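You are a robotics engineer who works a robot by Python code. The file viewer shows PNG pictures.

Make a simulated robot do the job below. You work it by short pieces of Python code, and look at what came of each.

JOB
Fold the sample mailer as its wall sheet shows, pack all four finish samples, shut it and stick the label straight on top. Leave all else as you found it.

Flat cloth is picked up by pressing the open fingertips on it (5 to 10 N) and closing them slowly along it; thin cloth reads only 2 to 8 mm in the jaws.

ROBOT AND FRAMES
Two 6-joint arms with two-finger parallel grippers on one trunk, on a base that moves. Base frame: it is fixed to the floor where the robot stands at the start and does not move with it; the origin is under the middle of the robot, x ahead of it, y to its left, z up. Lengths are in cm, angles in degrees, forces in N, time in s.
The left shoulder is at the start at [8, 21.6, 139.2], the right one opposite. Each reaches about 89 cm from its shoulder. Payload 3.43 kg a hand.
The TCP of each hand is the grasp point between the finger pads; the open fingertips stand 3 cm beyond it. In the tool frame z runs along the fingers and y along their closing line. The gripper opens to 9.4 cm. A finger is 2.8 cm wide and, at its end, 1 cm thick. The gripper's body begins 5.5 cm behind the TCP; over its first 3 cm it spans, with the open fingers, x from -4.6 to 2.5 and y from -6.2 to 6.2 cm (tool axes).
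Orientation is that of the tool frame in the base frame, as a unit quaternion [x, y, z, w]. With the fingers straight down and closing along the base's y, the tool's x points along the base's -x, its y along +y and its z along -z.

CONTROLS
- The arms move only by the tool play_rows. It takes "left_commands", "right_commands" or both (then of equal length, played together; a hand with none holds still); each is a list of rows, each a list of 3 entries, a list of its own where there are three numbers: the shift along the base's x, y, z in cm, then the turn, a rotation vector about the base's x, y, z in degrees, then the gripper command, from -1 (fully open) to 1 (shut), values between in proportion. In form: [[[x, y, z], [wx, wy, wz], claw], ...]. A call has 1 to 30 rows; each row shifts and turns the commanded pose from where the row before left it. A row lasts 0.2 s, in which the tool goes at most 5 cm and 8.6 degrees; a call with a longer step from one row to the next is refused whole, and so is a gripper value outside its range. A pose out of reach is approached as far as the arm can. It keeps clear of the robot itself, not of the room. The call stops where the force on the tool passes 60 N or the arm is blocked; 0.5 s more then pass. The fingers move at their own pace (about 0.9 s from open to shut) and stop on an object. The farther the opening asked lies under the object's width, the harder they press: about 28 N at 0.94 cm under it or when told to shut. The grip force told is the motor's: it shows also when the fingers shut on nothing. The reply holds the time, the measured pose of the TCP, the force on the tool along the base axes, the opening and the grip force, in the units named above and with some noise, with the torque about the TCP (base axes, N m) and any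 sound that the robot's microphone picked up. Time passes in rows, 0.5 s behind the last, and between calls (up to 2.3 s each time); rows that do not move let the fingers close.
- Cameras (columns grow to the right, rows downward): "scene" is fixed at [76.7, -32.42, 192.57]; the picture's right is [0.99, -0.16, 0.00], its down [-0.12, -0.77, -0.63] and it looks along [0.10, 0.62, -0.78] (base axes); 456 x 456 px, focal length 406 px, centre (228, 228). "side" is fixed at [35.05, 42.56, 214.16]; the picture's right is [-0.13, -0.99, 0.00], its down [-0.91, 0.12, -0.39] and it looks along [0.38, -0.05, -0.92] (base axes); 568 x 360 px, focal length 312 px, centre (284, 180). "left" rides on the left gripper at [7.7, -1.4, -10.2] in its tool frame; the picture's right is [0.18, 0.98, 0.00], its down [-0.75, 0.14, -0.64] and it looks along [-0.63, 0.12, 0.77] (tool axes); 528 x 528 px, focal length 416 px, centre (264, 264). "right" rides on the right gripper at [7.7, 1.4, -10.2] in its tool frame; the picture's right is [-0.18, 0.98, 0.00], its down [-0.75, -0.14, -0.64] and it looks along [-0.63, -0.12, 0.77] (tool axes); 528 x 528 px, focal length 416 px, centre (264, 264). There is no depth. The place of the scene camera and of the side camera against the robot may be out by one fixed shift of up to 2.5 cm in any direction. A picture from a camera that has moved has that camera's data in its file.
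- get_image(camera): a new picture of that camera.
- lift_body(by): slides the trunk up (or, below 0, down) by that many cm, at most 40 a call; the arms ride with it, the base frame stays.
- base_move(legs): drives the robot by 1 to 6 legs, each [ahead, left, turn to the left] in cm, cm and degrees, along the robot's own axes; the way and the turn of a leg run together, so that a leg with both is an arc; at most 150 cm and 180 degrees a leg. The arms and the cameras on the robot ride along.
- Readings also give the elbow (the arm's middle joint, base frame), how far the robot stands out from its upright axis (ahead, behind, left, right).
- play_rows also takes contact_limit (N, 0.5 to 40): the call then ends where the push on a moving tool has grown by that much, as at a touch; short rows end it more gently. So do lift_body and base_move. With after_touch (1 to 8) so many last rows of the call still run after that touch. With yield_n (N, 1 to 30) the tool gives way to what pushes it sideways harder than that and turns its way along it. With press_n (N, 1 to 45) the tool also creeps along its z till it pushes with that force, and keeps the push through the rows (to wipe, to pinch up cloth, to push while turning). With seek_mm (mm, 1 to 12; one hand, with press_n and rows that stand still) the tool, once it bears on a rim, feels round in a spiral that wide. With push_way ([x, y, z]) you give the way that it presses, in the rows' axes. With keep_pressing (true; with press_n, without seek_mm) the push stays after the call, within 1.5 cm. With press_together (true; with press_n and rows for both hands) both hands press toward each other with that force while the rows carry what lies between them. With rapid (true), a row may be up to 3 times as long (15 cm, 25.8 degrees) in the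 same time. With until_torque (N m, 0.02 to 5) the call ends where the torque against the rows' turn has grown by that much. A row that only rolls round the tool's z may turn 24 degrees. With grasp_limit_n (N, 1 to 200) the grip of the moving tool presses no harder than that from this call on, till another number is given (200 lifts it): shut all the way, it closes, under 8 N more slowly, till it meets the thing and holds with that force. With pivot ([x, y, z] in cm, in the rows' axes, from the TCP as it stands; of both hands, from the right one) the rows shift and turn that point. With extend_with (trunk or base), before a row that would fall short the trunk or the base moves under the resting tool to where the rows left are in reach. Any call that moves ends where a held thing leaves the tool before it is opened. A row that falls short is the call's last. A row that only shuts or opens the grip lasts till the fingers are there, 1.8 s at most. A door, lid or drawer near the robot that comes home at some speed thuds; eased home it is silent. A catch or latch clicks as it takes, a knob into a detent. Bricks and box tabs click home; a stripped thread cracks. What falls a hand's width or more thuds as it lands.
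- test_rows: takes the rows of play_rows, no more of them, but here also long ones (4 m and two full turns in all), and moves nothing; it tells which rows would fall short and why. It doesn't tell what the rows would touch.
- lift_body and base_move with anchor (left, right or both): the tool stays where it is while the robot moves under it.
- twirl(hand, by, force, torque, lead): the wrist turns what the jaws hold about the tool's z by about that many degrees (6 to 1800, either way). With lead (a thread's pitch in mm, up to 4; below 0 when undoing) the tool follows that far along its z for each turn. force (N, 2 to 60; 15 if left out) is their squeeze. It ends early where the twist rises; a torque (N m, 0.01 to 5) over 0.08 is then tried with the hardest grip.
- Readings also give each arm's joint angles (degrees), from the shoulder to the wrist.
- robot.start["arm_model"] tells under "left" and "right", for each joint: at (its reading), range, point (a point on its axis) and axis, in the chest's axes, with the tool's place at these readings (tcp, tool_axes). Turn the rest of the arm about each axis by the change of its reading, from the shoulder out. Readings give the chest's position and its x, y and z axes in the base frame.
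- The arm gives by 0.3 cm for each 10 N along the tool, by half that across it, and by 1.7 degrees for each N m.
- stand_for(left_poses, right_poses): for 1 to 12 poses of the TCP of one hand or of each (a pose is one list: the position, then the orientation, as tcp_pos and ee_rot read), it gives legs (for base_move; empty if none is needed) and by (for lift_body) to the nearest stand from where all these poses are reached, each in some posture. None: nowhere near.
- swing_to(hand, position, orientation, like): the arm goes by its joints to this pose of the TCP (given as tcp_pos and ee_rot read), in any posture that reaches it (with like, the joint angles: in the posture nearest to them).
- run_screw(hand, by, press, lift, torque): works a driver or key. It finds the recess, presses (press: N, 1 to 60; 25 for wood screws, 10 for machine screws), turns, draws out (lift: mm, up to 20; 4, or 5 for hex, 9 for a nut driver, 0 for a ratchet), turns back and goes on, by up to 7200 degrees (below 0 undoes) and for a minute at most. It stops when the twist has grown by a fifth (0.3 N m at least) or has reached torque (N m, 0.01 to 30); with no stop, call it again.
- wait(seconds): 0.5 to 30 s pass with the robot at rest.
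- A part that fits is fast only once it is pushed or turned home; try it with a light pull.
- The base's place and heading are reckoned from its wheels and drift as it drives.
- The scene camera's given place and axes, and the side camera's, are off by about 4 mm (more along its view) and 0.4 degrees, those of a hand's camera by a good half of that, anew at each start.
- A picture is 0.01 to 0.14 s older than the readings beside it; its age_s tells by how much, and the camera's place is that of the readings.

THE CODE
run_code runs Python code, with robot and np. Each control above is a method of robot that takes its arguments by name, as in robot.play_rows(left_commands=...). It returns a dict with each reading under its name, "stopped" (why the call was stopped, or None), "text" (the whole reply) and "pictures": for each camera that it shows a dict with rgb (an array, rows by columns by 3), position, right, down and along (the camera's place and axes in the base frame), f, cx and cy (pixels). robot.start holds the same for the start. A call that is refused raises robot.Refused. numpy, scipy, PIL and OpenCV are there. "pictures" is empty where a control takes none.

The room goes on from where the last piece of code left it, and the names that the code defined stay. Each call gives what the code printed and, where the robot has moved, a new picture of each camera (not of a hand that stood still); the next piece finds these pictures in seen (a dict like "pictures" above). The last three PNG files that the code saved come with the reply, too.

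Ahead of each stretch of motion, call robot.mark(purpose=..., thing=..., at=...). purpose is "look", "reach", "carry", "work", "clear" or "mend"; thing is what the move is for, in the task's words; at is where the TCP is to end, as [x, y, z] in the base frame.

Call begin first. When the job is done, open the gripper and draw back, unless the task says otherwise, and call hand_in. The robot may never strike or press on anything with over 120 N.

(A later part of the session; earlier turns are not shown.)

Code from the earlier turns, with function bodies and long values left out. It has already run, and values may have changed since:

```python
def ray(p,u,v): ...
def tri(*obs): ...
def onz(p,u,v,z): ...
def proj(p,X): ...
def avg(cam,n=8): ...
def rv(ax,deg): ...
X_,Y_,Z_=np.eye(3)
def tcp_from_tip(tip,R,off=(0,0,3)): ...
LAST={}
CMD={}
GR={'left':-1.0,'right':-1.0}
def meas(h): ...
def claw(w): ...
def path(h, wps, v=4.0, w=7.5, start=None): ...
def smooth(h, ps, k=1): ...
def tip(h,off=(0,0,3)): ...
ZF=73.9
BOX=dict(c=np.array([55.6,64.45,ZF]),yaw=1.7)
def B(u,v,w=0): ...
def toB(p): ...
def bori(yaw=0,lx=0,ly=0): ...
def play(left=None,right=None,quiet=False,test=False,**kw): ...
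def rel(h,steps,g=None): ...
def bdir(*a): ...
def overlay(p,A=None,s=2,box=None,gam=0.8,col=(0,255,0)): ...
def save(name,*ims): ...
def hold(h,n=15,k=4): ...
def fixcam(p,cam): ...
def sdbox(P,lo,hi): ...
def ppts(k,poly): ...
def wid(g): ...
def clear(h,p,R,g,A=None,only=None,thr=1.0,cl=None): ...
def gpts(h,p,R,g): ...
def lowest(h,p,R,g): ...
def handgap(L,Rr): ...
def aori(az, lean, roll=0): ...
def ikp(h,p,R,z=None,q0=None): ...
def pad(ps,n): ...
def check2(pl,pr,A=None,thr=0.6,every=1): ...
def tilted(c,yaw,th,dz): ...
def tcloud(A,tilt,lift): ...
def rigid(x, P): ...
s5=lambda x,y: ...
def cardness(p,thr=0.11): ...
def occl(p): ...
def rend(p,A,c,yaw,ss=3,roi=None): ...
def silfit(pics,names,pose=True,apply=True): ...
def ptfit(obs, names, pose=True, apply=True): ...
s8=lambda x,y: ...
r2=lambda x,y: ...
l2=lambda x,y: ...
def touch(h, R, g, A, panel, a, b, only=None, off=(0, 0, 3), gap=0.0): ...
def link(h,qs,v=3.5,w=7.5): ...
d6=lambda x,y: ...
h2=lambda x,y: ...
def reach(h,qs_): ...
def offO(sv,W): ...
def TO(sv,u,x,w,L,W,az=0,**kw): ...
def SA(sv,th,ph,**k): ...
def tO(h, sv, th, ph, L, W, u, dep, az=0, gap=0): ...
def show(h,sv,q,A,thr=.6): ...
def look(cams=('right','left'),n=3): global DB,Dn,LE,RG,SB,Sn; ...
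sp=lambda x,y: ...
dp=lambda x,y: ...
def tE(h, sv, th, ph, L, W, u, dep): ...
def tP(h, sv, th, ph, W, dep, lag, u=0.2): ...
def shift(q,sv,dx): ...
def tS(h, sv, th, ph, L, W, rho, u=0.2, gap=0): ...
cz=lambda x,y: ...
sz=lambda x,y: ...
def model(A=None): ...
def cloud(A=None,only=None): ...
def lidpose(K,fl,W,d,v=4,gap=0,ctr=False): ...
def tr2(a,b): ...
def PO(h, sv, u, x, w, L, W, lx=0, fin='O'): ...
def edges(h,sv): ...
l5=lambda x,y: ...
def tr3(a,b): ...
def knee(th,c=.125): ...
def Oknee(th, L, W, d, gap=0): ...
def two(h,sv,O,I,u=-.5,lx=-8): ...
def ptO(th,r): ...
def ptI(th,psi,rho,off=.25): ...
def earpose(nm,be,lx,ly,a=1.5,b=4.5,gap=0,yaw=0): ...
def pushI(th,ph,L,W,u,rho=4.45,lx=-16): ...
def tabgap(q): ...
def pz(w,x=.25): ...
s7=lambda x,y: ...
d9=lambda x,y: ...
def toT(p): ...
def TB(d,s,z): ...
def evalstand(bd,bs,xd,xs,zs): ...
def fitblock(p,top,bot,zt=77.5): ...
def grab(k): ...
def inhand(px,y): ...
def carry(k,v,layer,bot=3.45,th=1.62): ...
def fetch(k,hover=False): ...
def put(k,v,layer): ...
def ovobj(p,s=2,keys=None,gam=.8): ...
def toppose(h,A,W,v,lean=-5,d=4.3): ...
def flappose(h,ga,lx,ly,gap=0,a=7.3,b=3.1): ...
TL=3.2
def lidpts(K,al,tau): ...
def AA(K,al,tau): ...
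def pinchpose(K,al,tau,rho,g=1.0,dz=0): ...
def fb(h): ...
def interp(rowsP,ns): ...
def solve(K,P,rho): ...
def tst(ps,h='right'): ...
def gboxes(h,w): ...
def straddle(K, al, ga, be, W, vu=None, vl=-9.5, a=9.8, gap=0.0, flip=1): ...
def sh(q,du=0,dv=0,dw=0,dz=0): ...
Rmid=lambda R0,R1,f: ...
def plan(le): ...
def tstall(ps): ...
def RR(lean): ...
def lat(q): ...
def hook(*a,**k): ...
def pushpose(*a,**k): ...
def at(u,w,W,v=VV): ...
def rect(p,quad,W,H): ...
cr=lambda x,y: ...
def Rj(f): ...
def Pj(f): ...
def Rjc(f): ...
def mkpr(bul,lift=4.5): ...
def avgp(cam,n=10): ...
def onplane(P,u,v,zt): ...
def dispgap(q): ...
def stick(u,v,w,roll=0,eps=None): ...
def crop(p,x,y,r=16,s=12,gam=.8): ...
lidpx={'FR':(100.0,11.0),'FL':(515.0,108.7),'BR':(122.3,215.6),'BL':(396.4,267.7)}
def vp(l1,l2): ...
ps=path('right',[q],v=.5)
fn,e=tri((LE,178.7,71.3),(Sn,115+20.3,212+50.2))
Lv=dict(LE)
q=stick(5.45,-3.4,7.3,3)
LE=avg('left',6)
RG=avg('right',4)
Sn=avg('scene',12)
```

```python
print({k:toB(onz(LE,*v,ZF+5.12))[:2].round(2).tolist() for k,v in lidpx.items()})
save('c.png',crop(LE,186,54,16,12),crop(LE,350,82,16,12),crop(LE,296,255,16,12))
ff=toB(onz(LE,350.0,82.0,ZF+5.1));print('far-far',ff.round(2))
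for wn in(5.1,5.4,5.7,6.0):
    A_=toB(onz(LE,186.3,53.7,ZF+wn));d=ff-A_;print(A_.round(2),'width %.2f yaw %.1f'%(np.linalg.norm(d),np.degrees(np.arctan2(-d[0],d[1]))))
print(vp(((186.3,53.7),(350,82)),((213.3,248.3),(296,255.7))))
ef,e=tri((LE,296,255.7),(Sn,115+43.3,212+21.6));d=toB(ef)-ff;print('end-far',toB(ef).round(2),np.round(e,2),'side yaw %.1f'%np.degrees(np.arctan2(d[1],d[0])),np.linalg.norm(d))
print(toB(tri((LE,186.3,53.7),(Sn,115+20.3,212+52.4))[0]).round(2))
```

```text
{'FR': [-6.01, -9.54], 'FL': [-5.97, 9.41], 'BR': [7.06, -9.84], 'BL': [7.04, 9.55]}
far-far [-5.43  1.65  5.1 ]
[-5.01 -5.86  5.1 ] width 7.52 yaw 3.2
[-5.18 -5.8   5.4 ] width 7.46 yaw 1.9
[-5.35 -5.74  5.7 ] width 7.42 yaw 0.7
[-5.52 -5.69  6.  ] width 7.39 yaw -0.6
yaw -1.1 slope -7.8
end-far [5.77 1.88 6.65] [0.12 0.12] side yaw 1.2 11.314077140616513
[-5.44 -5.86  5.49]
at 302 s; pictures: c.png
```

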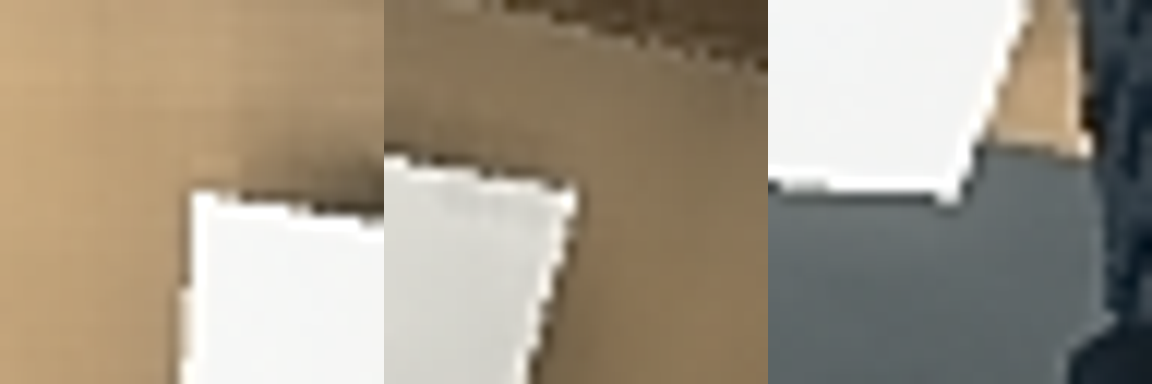

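```python
Rp=bori(0,-12,0)
def dab(u,v,w,W=3.6,R=None):
    # the fingertips' front corners at (u,v,w)
    R=Rp if R is None else R;return tcp_from_tip(B(u,v,w),R,(1.2,0,TL)),R,claw(W)
pl=path('left',[(*dab(-4.45,-2.1,6.9),dict(v=1.6)),(*dab(-4.45,-2.1,5.15),dict(v=.45))])
pr=rel('right',[(.12,0,0),(.12,0,0)])
print(min(handgap(a,b) for a,b in zip(pl,pad(pr,len(pl)))),ikp('left',*pl[-1][:2]))
robot.mark(purpose='work',thing='label: press it onto the lid',at=[float(x) for x in pl[-1][0]])
if play(left=pl,right=pr,test=True):
    r=play(left=pl,right=pr)
    r=hold('left',10,k=4)
print(fb('left'),fb('right'),toB(tip('left',(1.2,0,TL))).round(2))
LE=avg('left',4);RG=avg('right',4);Sn=avg('scene',12)
save('a.png',overlay(LE,False,s=2,box=(0,0,528,330),gam=1));save('b.png',overlay(Sn,False,s=10,box=(115,212,185,288),gam=1.2),overlay(RG,False,s=2,box=(0,0,528,380),gam=.9))
```

```text
5.0 m15 [-30, 1, 110, -6, -100, 30]
left tcp [56.75 52.28 82.29] tipB [-3.41 -2.1   5.46] err [-0.09 -0.03 -0.14] 0.3deg F [0.1, 0.3, 0.5] T [0.0, -0.01, 0.0] w 3.6 gf 0.1 q [-30, 1, 0, 110, -6, -100, 30]
right tcp [67.3  51.1  81.36] tipB [ 5.64 -3.62  7.4 ] err [-0.03 -0.04  0.1 ] 0.4deg F [0.3, 0.0, 0.2] T [-0.01, 0.01, 0.04] w 0.0 gf 27.8 q [-1, 23, 0, 41, 90, -88, -30]
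    clock: 303.8
left tcp [56.88 52.19 82.05] tipB [-3.31 -2.23  5.22] err [ 0.04 -0.12  0.16] 0.2deg F [-1.6, 0.7, 10.4] T [0.0, 0.08, 0.02] w 3.6 gf 0.1 q [-30, 1, 0, 109, -6, -99, 30]
    clock: 304.8
(array([-1.3,  1.2, 10.4]), array([0.03, 0.08, 0.02])) (array([-2.4,  0.2, -1.1]), array([-0.06, -0.04,  0.08])) [-4.44 -2.22  4.77]
at 305 s; pictures: scene, left, side, a.png, b.png
```

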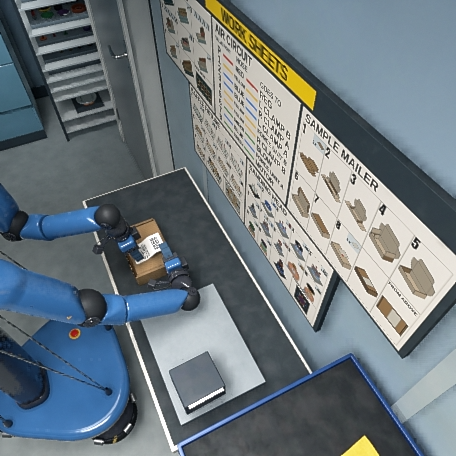

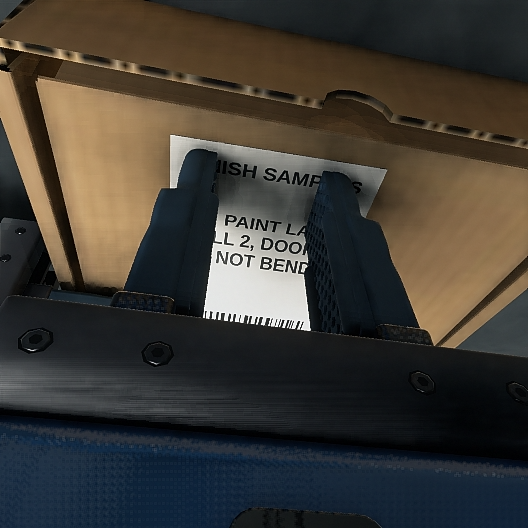

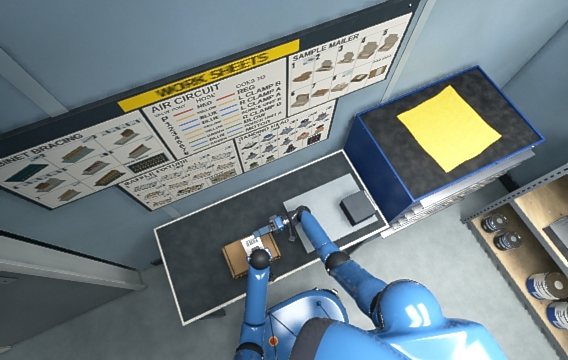

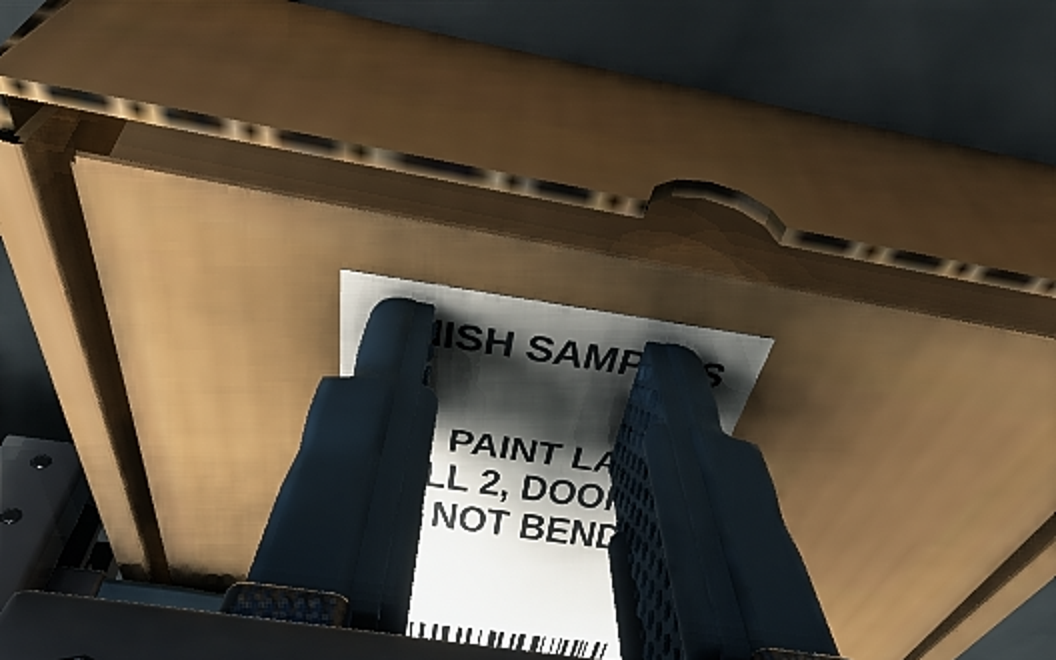

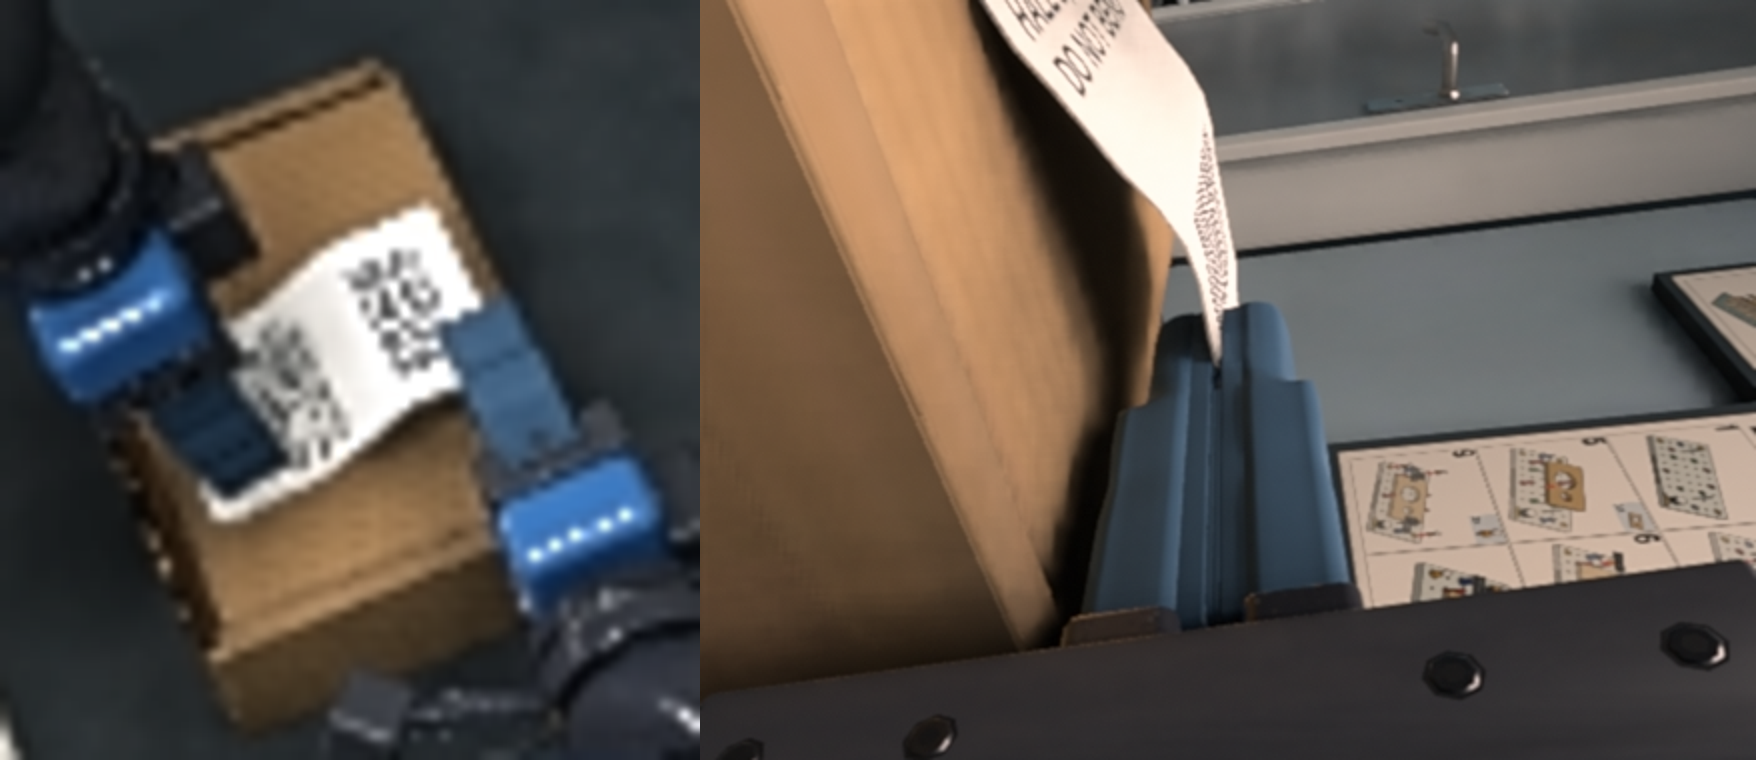

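```python
A_,B_,C_,D_=[toB(onz(LE,*x,ZF+4.85)) for x in[(170,134.5),(387.5,169.5),(37,81),(528,170)]]
yw=lambda a,b:np.degrees(np.arctan2(-(b-a)[0],(b-a)[1]))
print(A_.round(2),B_.round(2),C_.round(2),D_.round(2),'label yaw %.1f lid yaw %.1f'%(yw(A_,B_),yw(C_,D_)))
p0,R0_=CMD['right'];g=claw(.9);up=np.array([0,0,.35])
ps=[(p0+up*.5,R0_,g),(p0+up,R0_,g),(p0+up,R0_,g)]
ps+=path('right',[(p0+up-3.5*R0_[:,2],None,g,dict(v=.9)),(p0+up+[0,0,2.5]-6.5*R0_[:,2],None,claw(1.5),dict(v=1.5))],start=ps[-1])
print(np.min([dispgap(q) for q in ps],0),min(c[0] for q in ps for c in clear('right',*q,thr=3)))
robot.mark(purpose='clear',thing='label',at=[float(x) for x in ps[-1][0]])
if abs(yw(A_,B_)-yw(C_,D_))<2.5 and play(right=ps,test=True): r=play(right=ps,contact_limit=6)
print(fb('left'),fb('right'))
LE=avg('left',4);RG=avg('right',4);Sn=avg('scene',12)
save('a.png',overlay(LE,False,s=2,box=(0,0,528,330),gam=1));save('b.png',overlay(Sn,False,s=10,box=(115,212,185,288),gam=1.2),overlay(RG,False,s=2,box=(0,0,528,380),gam=.9))
```

```text
[-4.94 -5.6   4.85] [-5.03  1.82  4.85] [-6.01 -9.49  4.85] [-5.98  6.44  4.85] label yaw 0.7 lid yaw -0.1
[ 7.9 29.2  1.1  1.6] 0.27
right tcp [69.3  44.79 84.2 ] tipB [  5.5  -10.24  10.24] err [ 0.03 -0.14 -0.02] 0.3deg F [-0.1, 0.2, 0.3] T [-0.02, -0.02, 0.0] w 1.48 gf 0.2 q [8, 20, 0, 52, 87, -96, -22]
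    clock: 308.8
(array([-0.8,  0.8, 10.2]), array([0.02, 0.07, 0.01])) (array([-0. ,  0.2,  0.3]), array([-0.03, -0.01,  0.  ]))
at 309 s; pictures: scene, right, side, a.png, b.png
```

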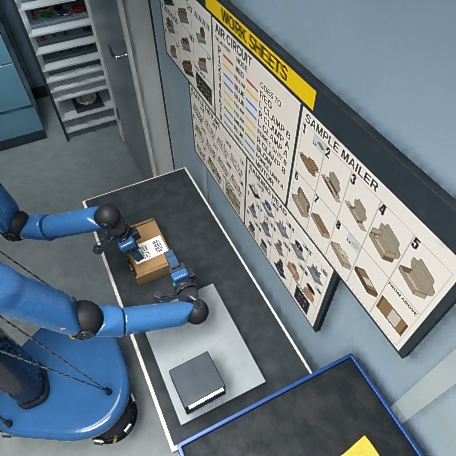

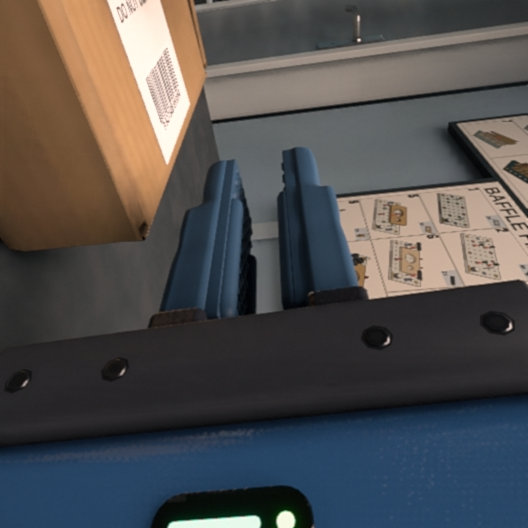

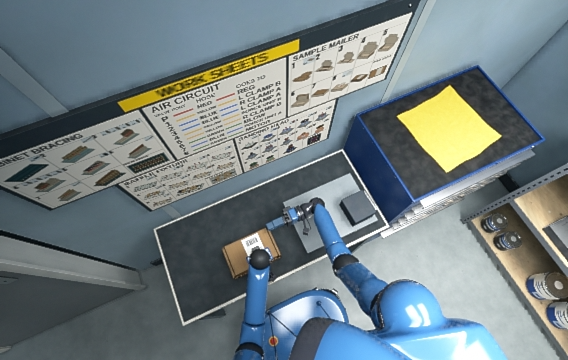

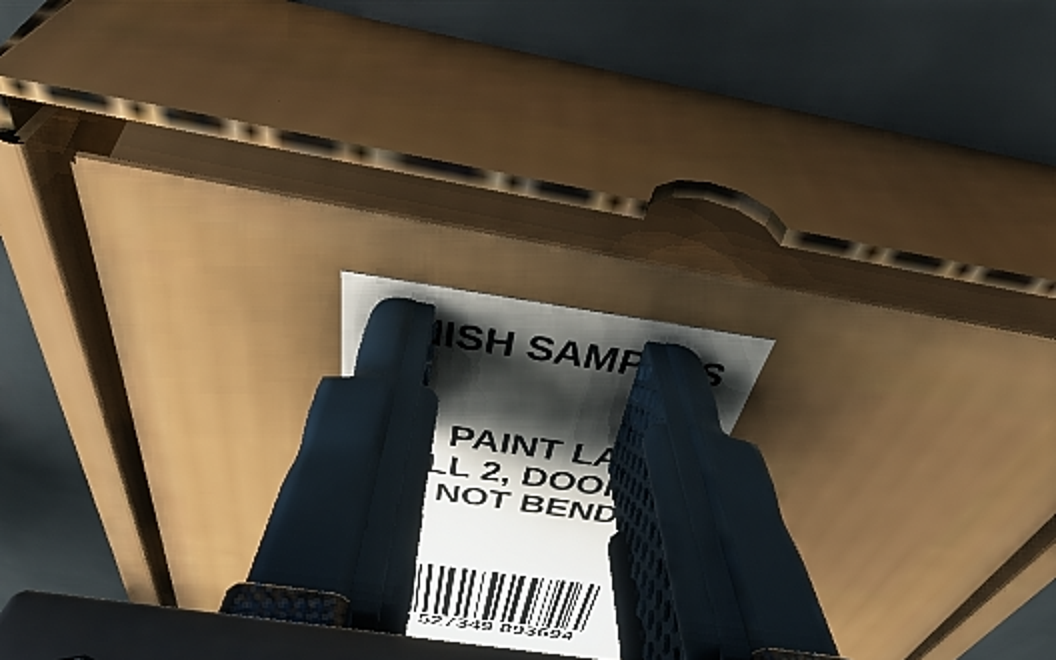

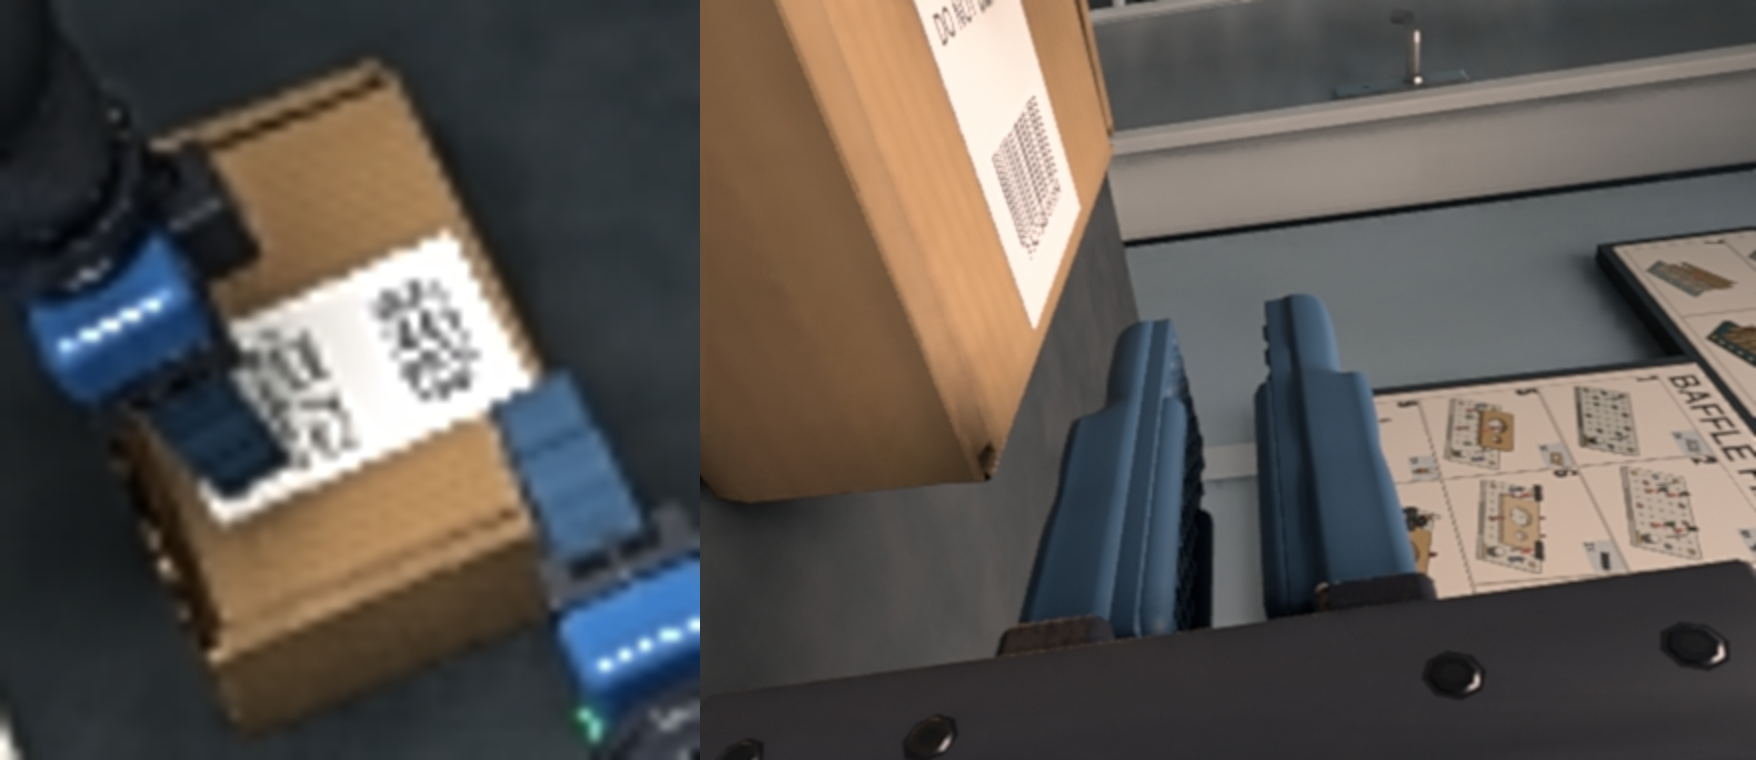

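```python
pm,Rm=meas('left');c=CMD['left'][0].copy();c[2]=pm[2]-.33;CMD['left']=(c,CMD['left'][1])
top=lambda u:4.87+(u+4.45)*.024
robot.mark(purpose='work',thing='label: press it down along its length',at=[float(x) for x in dab(5.4,-1.95,top(5.4))[0]])
u0=-4.45;off=0
for u in(-2.2,-.25,1.65,3.55,5.45):
    ps=[dab(u0+.1,-2.0,top(u0)+.45),dab(u-.15,-1.95,top(u)+.45),dab(u,-1.95,top(u)-.3+off),dab(u,-1.95,top(u)-.36+off)]
    r=play(left=ps,quiet=True);F=fb('left')[0];print(u,F,toB(tip('left',(1.2,0,TL))).round(2),r['stopped'],[l for l in r['text'].split('\n') if 'sound' in l or 'hear' in l]);u0=u
    if r['stopped'] or F[2]>25: break
    off+=float(np.clip((F[2]-12)*.025,-.15,.15))
LE=avg('left',4);RG=avg('right',4);Sn=avg('scene',12);LEd=LE;RGd=RG
save('a.png',overlay(LE,False,s=2,box=(0,0,528,330),gam=1));save('b.png',overlay(Sn,False,s=10,box=(115,212,185,288),gam=1.2),overlay(RG,False,s=2,box=(0,0,528,380),gam=.9))
```

```text
-2.2 [-0.7  0.4  7.5] [-2.31 -2.04  4.88] None []
-0.25 [-0.4  0.6 10.6] [-0.32 -2.    4.91] None []
1.65 [-2.   0.3 11.2] [ 1.67 -2.16  4.91] None []
3.55 [-1.6  0.5 12.1] [ 3.44 -2.    5.14] None []
5.45 [-4.8  0.8 11.3] [ 5.28 -2.02  5.02] None []
at 314 s; pictures: scene, left, side, a.png, b.png
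```

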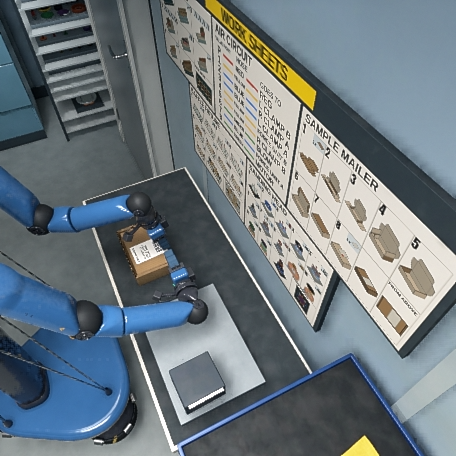

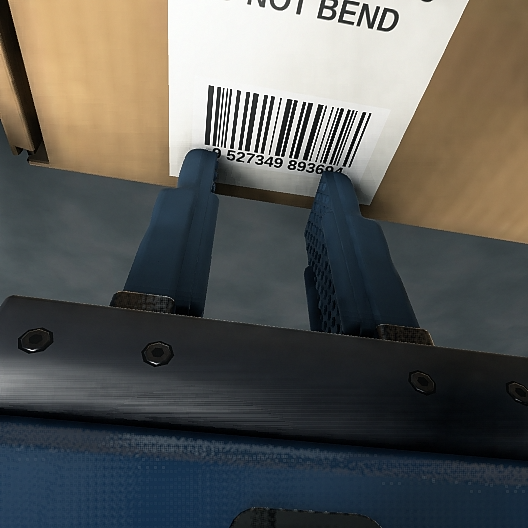

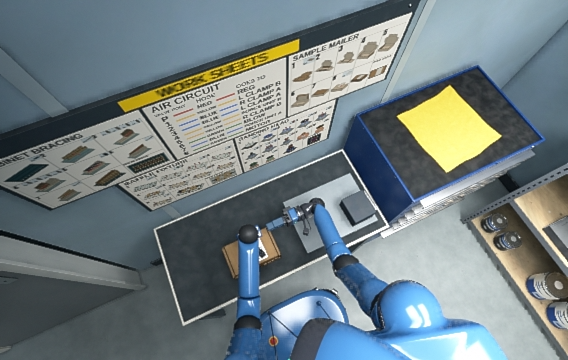

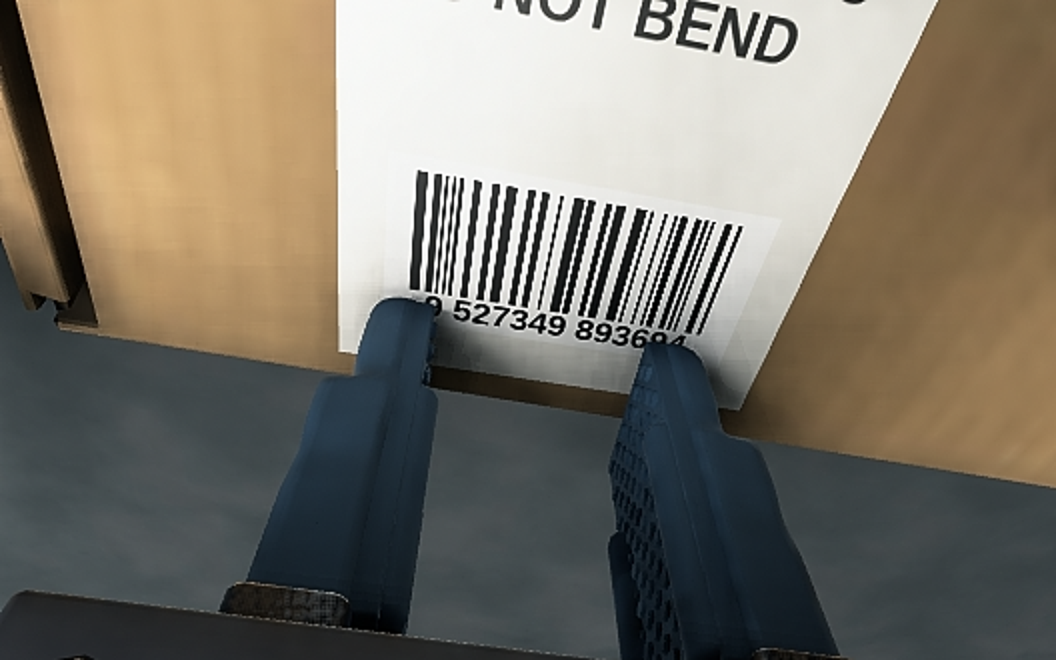

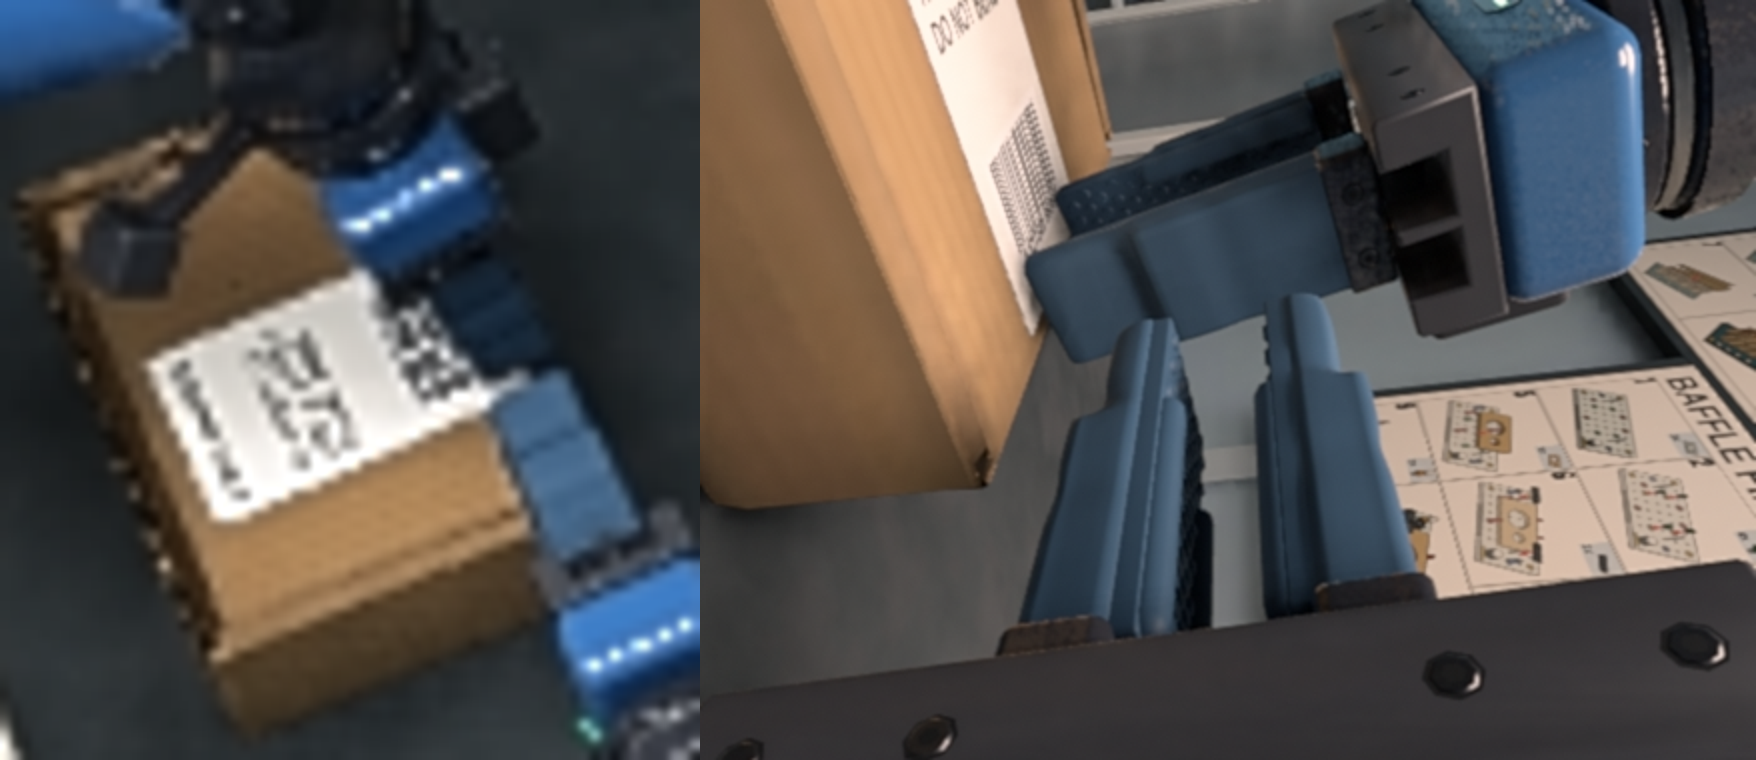

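```python
import inspect
RG=avg('right',4);LE=avg('left',4);Sn=avg('scene',4);Dn=avg('side',4)
save('a.png',overlay(RG,False,s=2,box=(0,0,528,528),gam=.8))
save('c.png',overlay(LE,False,s=2,box=(0,0,528,528),gam=.8))
save('b.png',overlay(Sn,False,s=2,box=(0,0,456,456),gam=1),overlay(Dn,False,s=2,box=(0,0,568,360),gam=1))
for h in ('left','right'):
    print(h,toB(tip(h)).round(2),LAST[h+'_force'],LAST[h+'_joint angles'])
```

```text
left [ 6.41 -2.03  5.47] [-4.8, -0.8, 11.3] [-23.4, 14.2, 0.0, 92.3, -4.9, -95.5, 23.2]
right [  5.31 -10.16  10.44] [1.1, 0.4, -1.0] [7.6, 19.5, 0.0, 52.0, 86.7, -96.5, -22.0]
at 314 s; pictures: a.png, c.png
```

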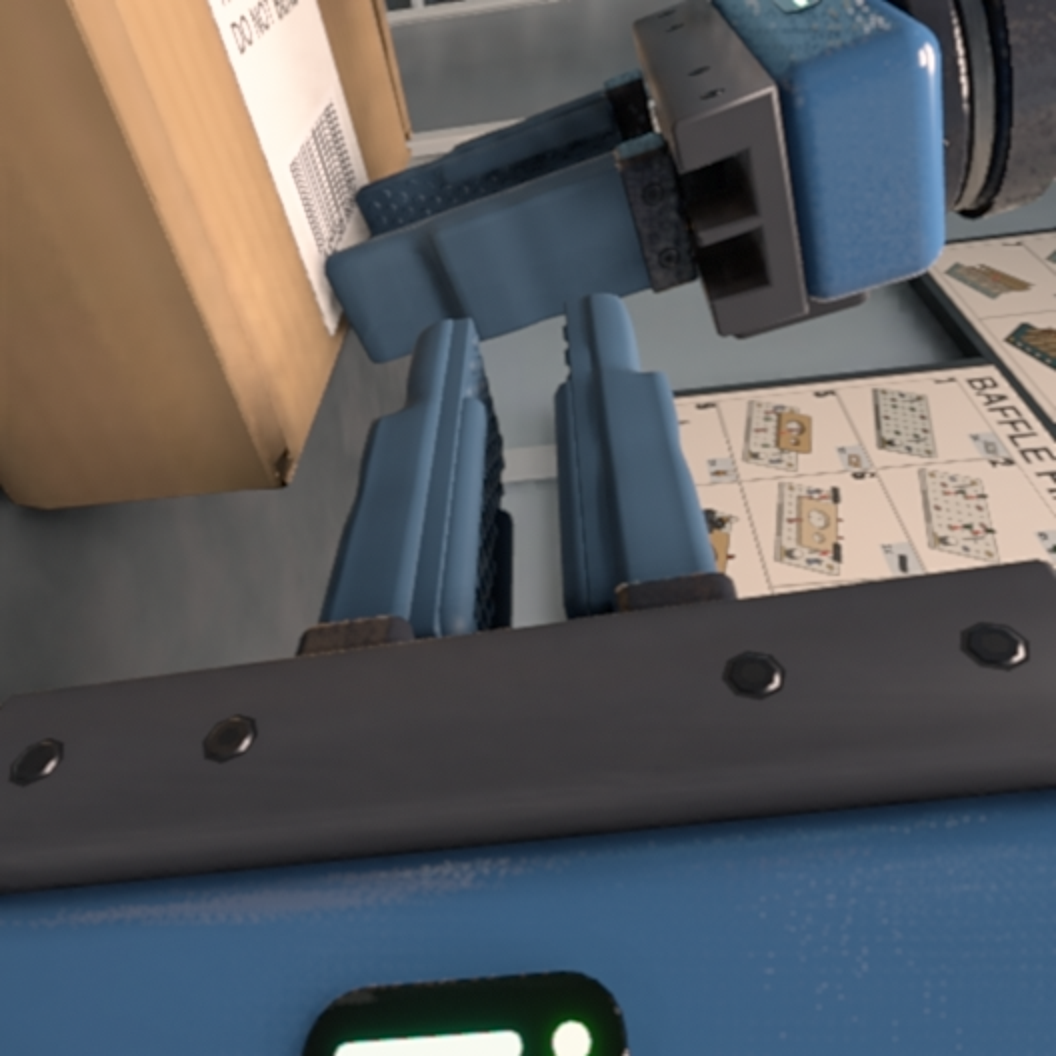

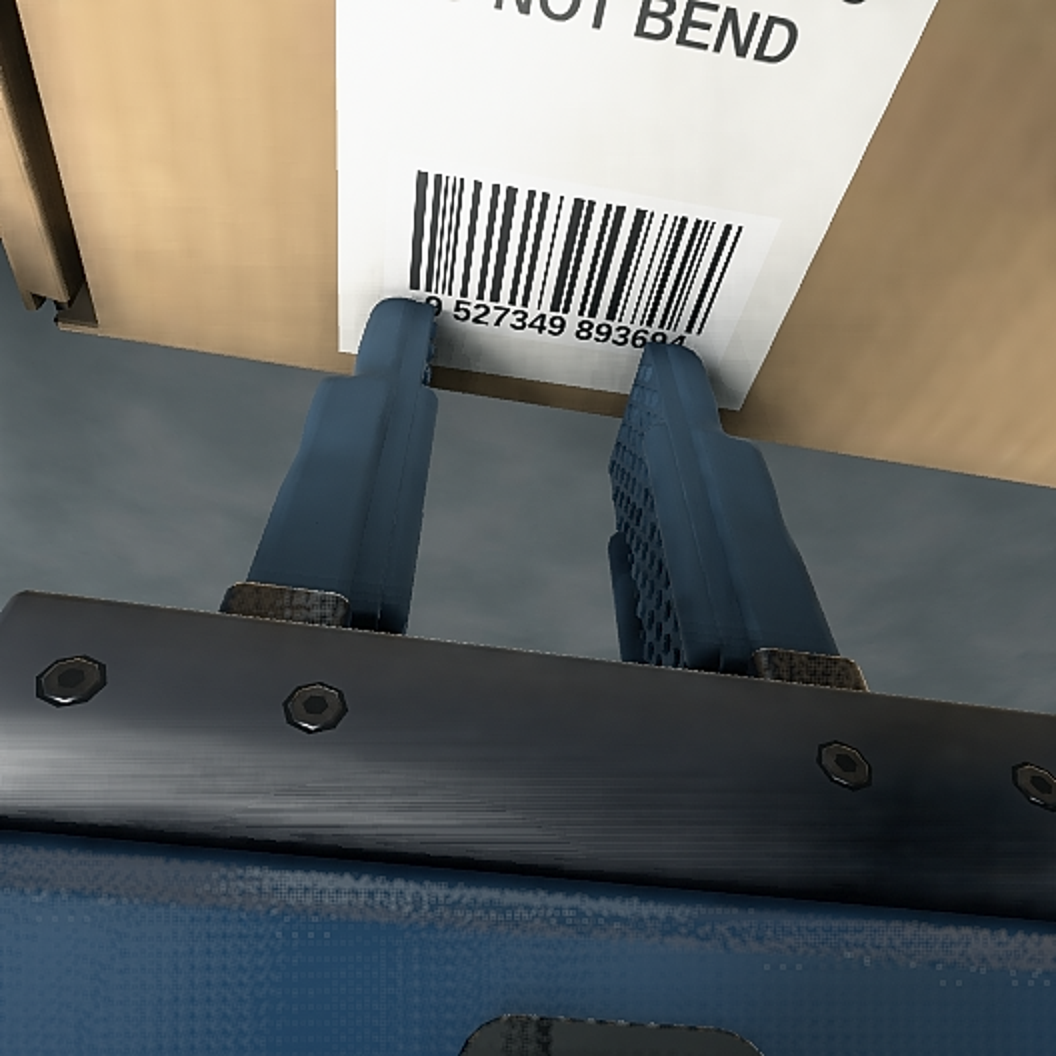

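```python
LE0,RG0=LE,RG
p,R=CMD['left'];g=GR['left']
eu=B(1,0,0)-B(0,0,0)
ps=[(p+[0,0,.2]-eu*.05,R,g)]+[(p+[0,0,.2-.024*d]-eu*d,R,g) for d in(.25,.45,.6)]
robot.mark(purpose='work',thing='label',at=[float(a) for a in ps[-1][0]])
r=play(left=ps)
LE=avg('left',4);RG=avg('right',4)
save('a.png',overlay(RG0,False,s=4,box=(90,0,260,270),gam=.8),overlay(RG,False,s=4,box=(90,0,260,270),gam=.8))
save('c.png',np.vstack([overlay(LE0,False,s=3,box=(0,60,528,270),gam=.7),overlay(LE,False,s=3,box=(0,60,528,270),gam=.7)]))
```

```text
left tcp [65.88 55.52 82.4 ] tipB [ 6.29 -1.98  5.57] err [0.28 0.06 0.35] 0.5deg F [3.0, 2.0, 8.9] T [0.04, -0.05, 0.03] w 3.6 gf 0.0 q [-24, 13, 0, 93, -5, -95, 24]
    clock: 314.9
at 315 s; pictures: scene, side, a.png, c.png
```

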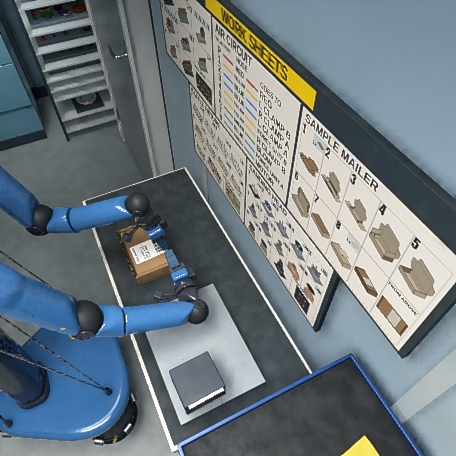

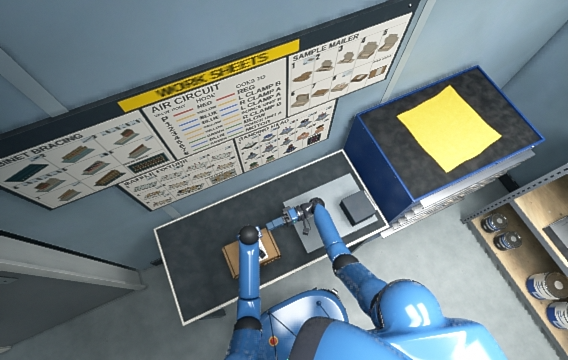

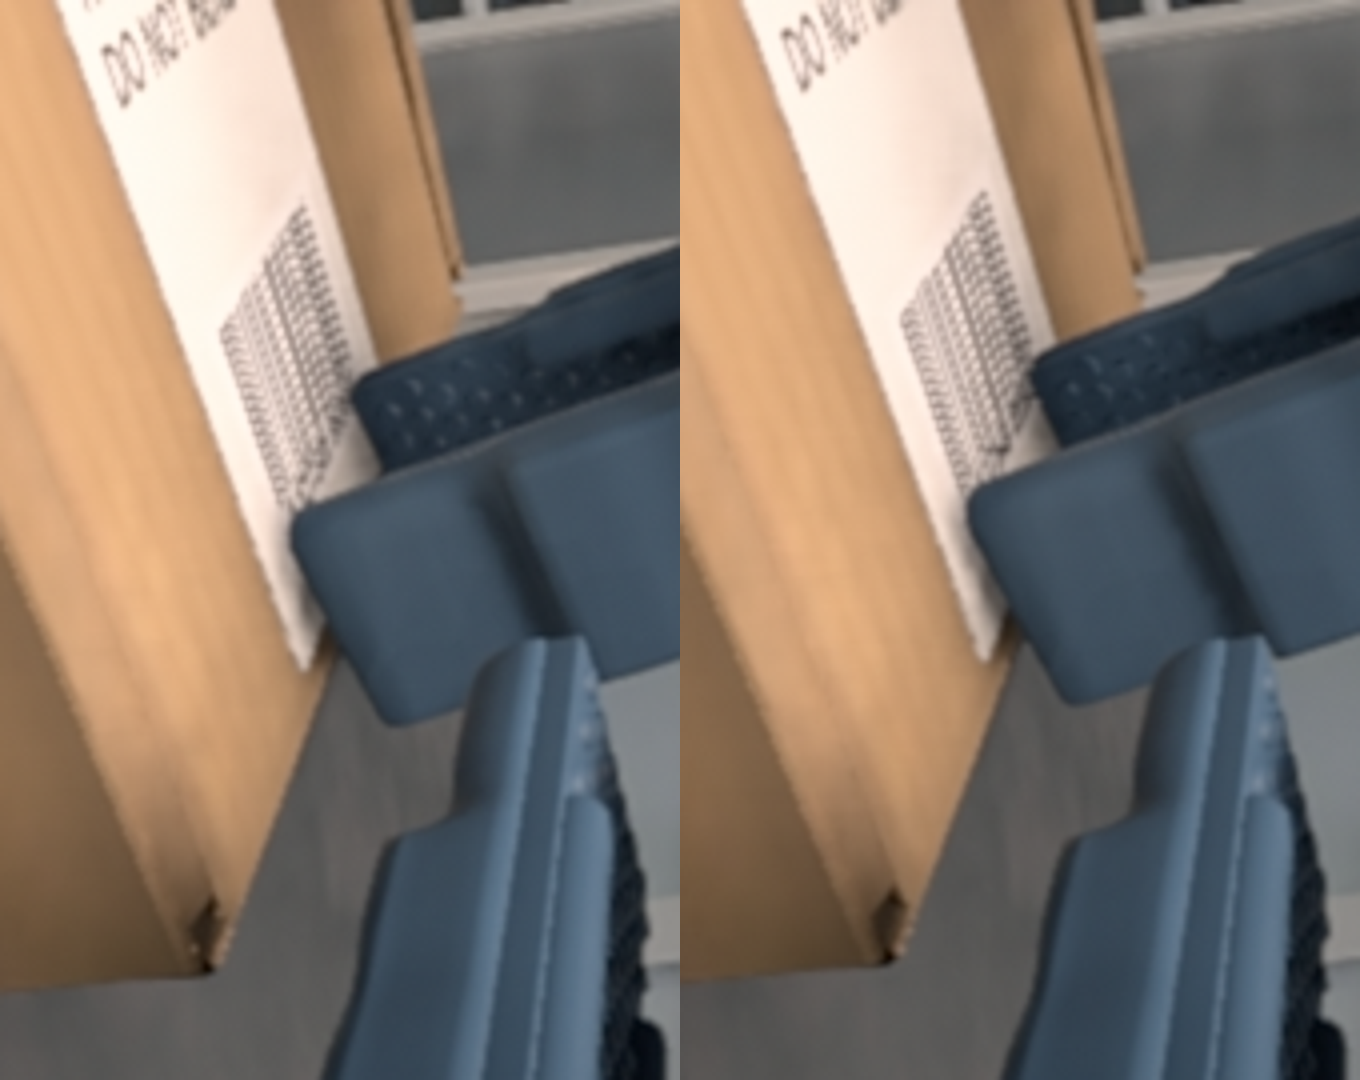

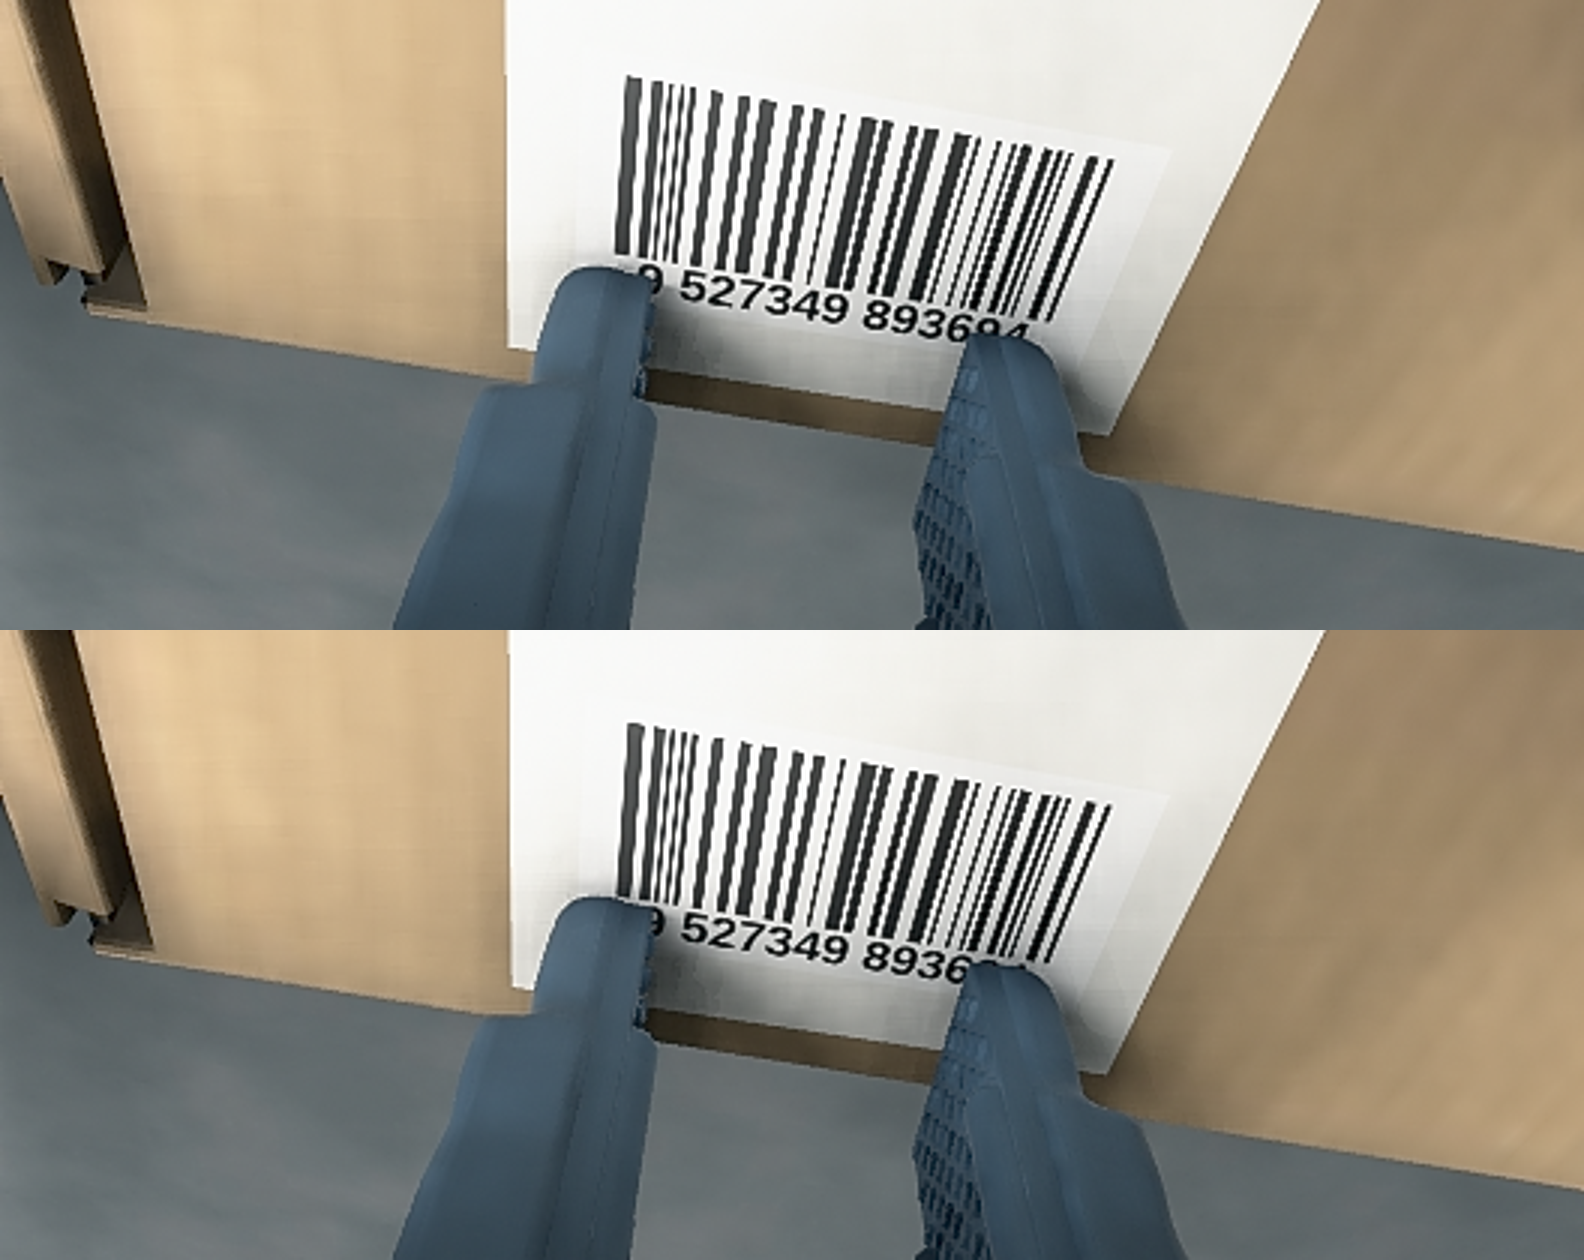

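```python
pL,RL=CMD['left'];pR,RR=CMD['right']
RLe=bori(0,-24,0)
pl=path('left',[(pL+[0,0,2.0],RL,GR['left']),(tcp_from_tip(B(4.5,1,13),bori(0,-17,0),(0,0,TL)),bori(0,-17,0),claw(6.5)),(tcp_from_tip(B(3.5,7,23),RLe,(0,0,TL)),RLe,-1)],v=3.6)
pl=smooth('left',pl)
pr=path('right',[(pR+(B(-.5,-3,3)-B(0,0,0)),RR,claw(3.5)),(pR+(B(-4,-10,13)-B(0,0,0)),RR,-1)],v=2.8)
pr=smooth('right',pr)
print(len(pl),len(pr))
print(play(left=pl,right=pr,test=True))
check2(pl,pr)
print([dispgap(q) for q in pr])
def camof(h,p,R):
    s=1 if h=='left' else -1
    return dict(position=p+R@np.array([7.7,-1.4*s,-10.2]),right=R@np.array([.18*s,.98,0]),down=R@np.array([-.75,.14*s,-.64]),along=R@np.array([-.63,.12*s,.77]),f=416,cx=264,cy=264)
cm=camof('left',*pl[-1][:2])
for c in[(-6,-10,5),(-6,10,5),(7,-10,5),(7,10,5),(-6,0,0)]: print(c,proj(cm,B(*c)).round())
cm=camof('right',*pr[-1][:2])
for c in[(-6,-10,5),(-6,10,5),(7,-10,5),(7,10,5),(-6,0,0)]: print(c,proj(cm,B(*c)).round())
```

```text
8 8
left hand would fall short: row 8 (row 8: joint 5 at its end (1 is at the shoulder); short by 0.9 cm and 0.0 degrees; the last pose is in reach with the trunk moved by 5.0 cm; with extend_with the robot looks for a place from which the rows are in reach)
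False
hand gap min 4.1
left n 8 max err 0.68 min margin 0 [ -15.   10.    0.  130.   -7. -115.   11.]
right n 8 max err 0.00 min margin 4 [  21.   12.    0.   86.   92. -111.    6.]
[[6.4, 27.7, 3.6, 5.8], [5.0, 26.2, 5.2, 7.5], [4.3, 24.8, 7.1, 9.3], [4.8, 23.4, 9.1, 11.3], [6.4, 22.0, 11.1, 13.3], [8.3, 20.5, 13.1, 15.3], [9.8, 19.5, 14.6, 16.8], [10.3, 19.1, 15.1, 17.3]]
(-6, -10, 5) [-181. -543.]
(-6, 10, 5) [ 422. -340.]
(7, -10, 5) [ -7. -68.]
(7, 10, 5) [321.   5.]
(-6, 0, 0) [ 172. -451.]
(-6, -10, 5) [-135.  -12.]
(-6, 10, 5) [ 41. -51.]
(7, -10, 5) [ 10. 213.]
(7, 10, 5) [101. 103.]
(-6, 0, 0) [-91. -25.]
at 315 s; pictures: scene, side
```

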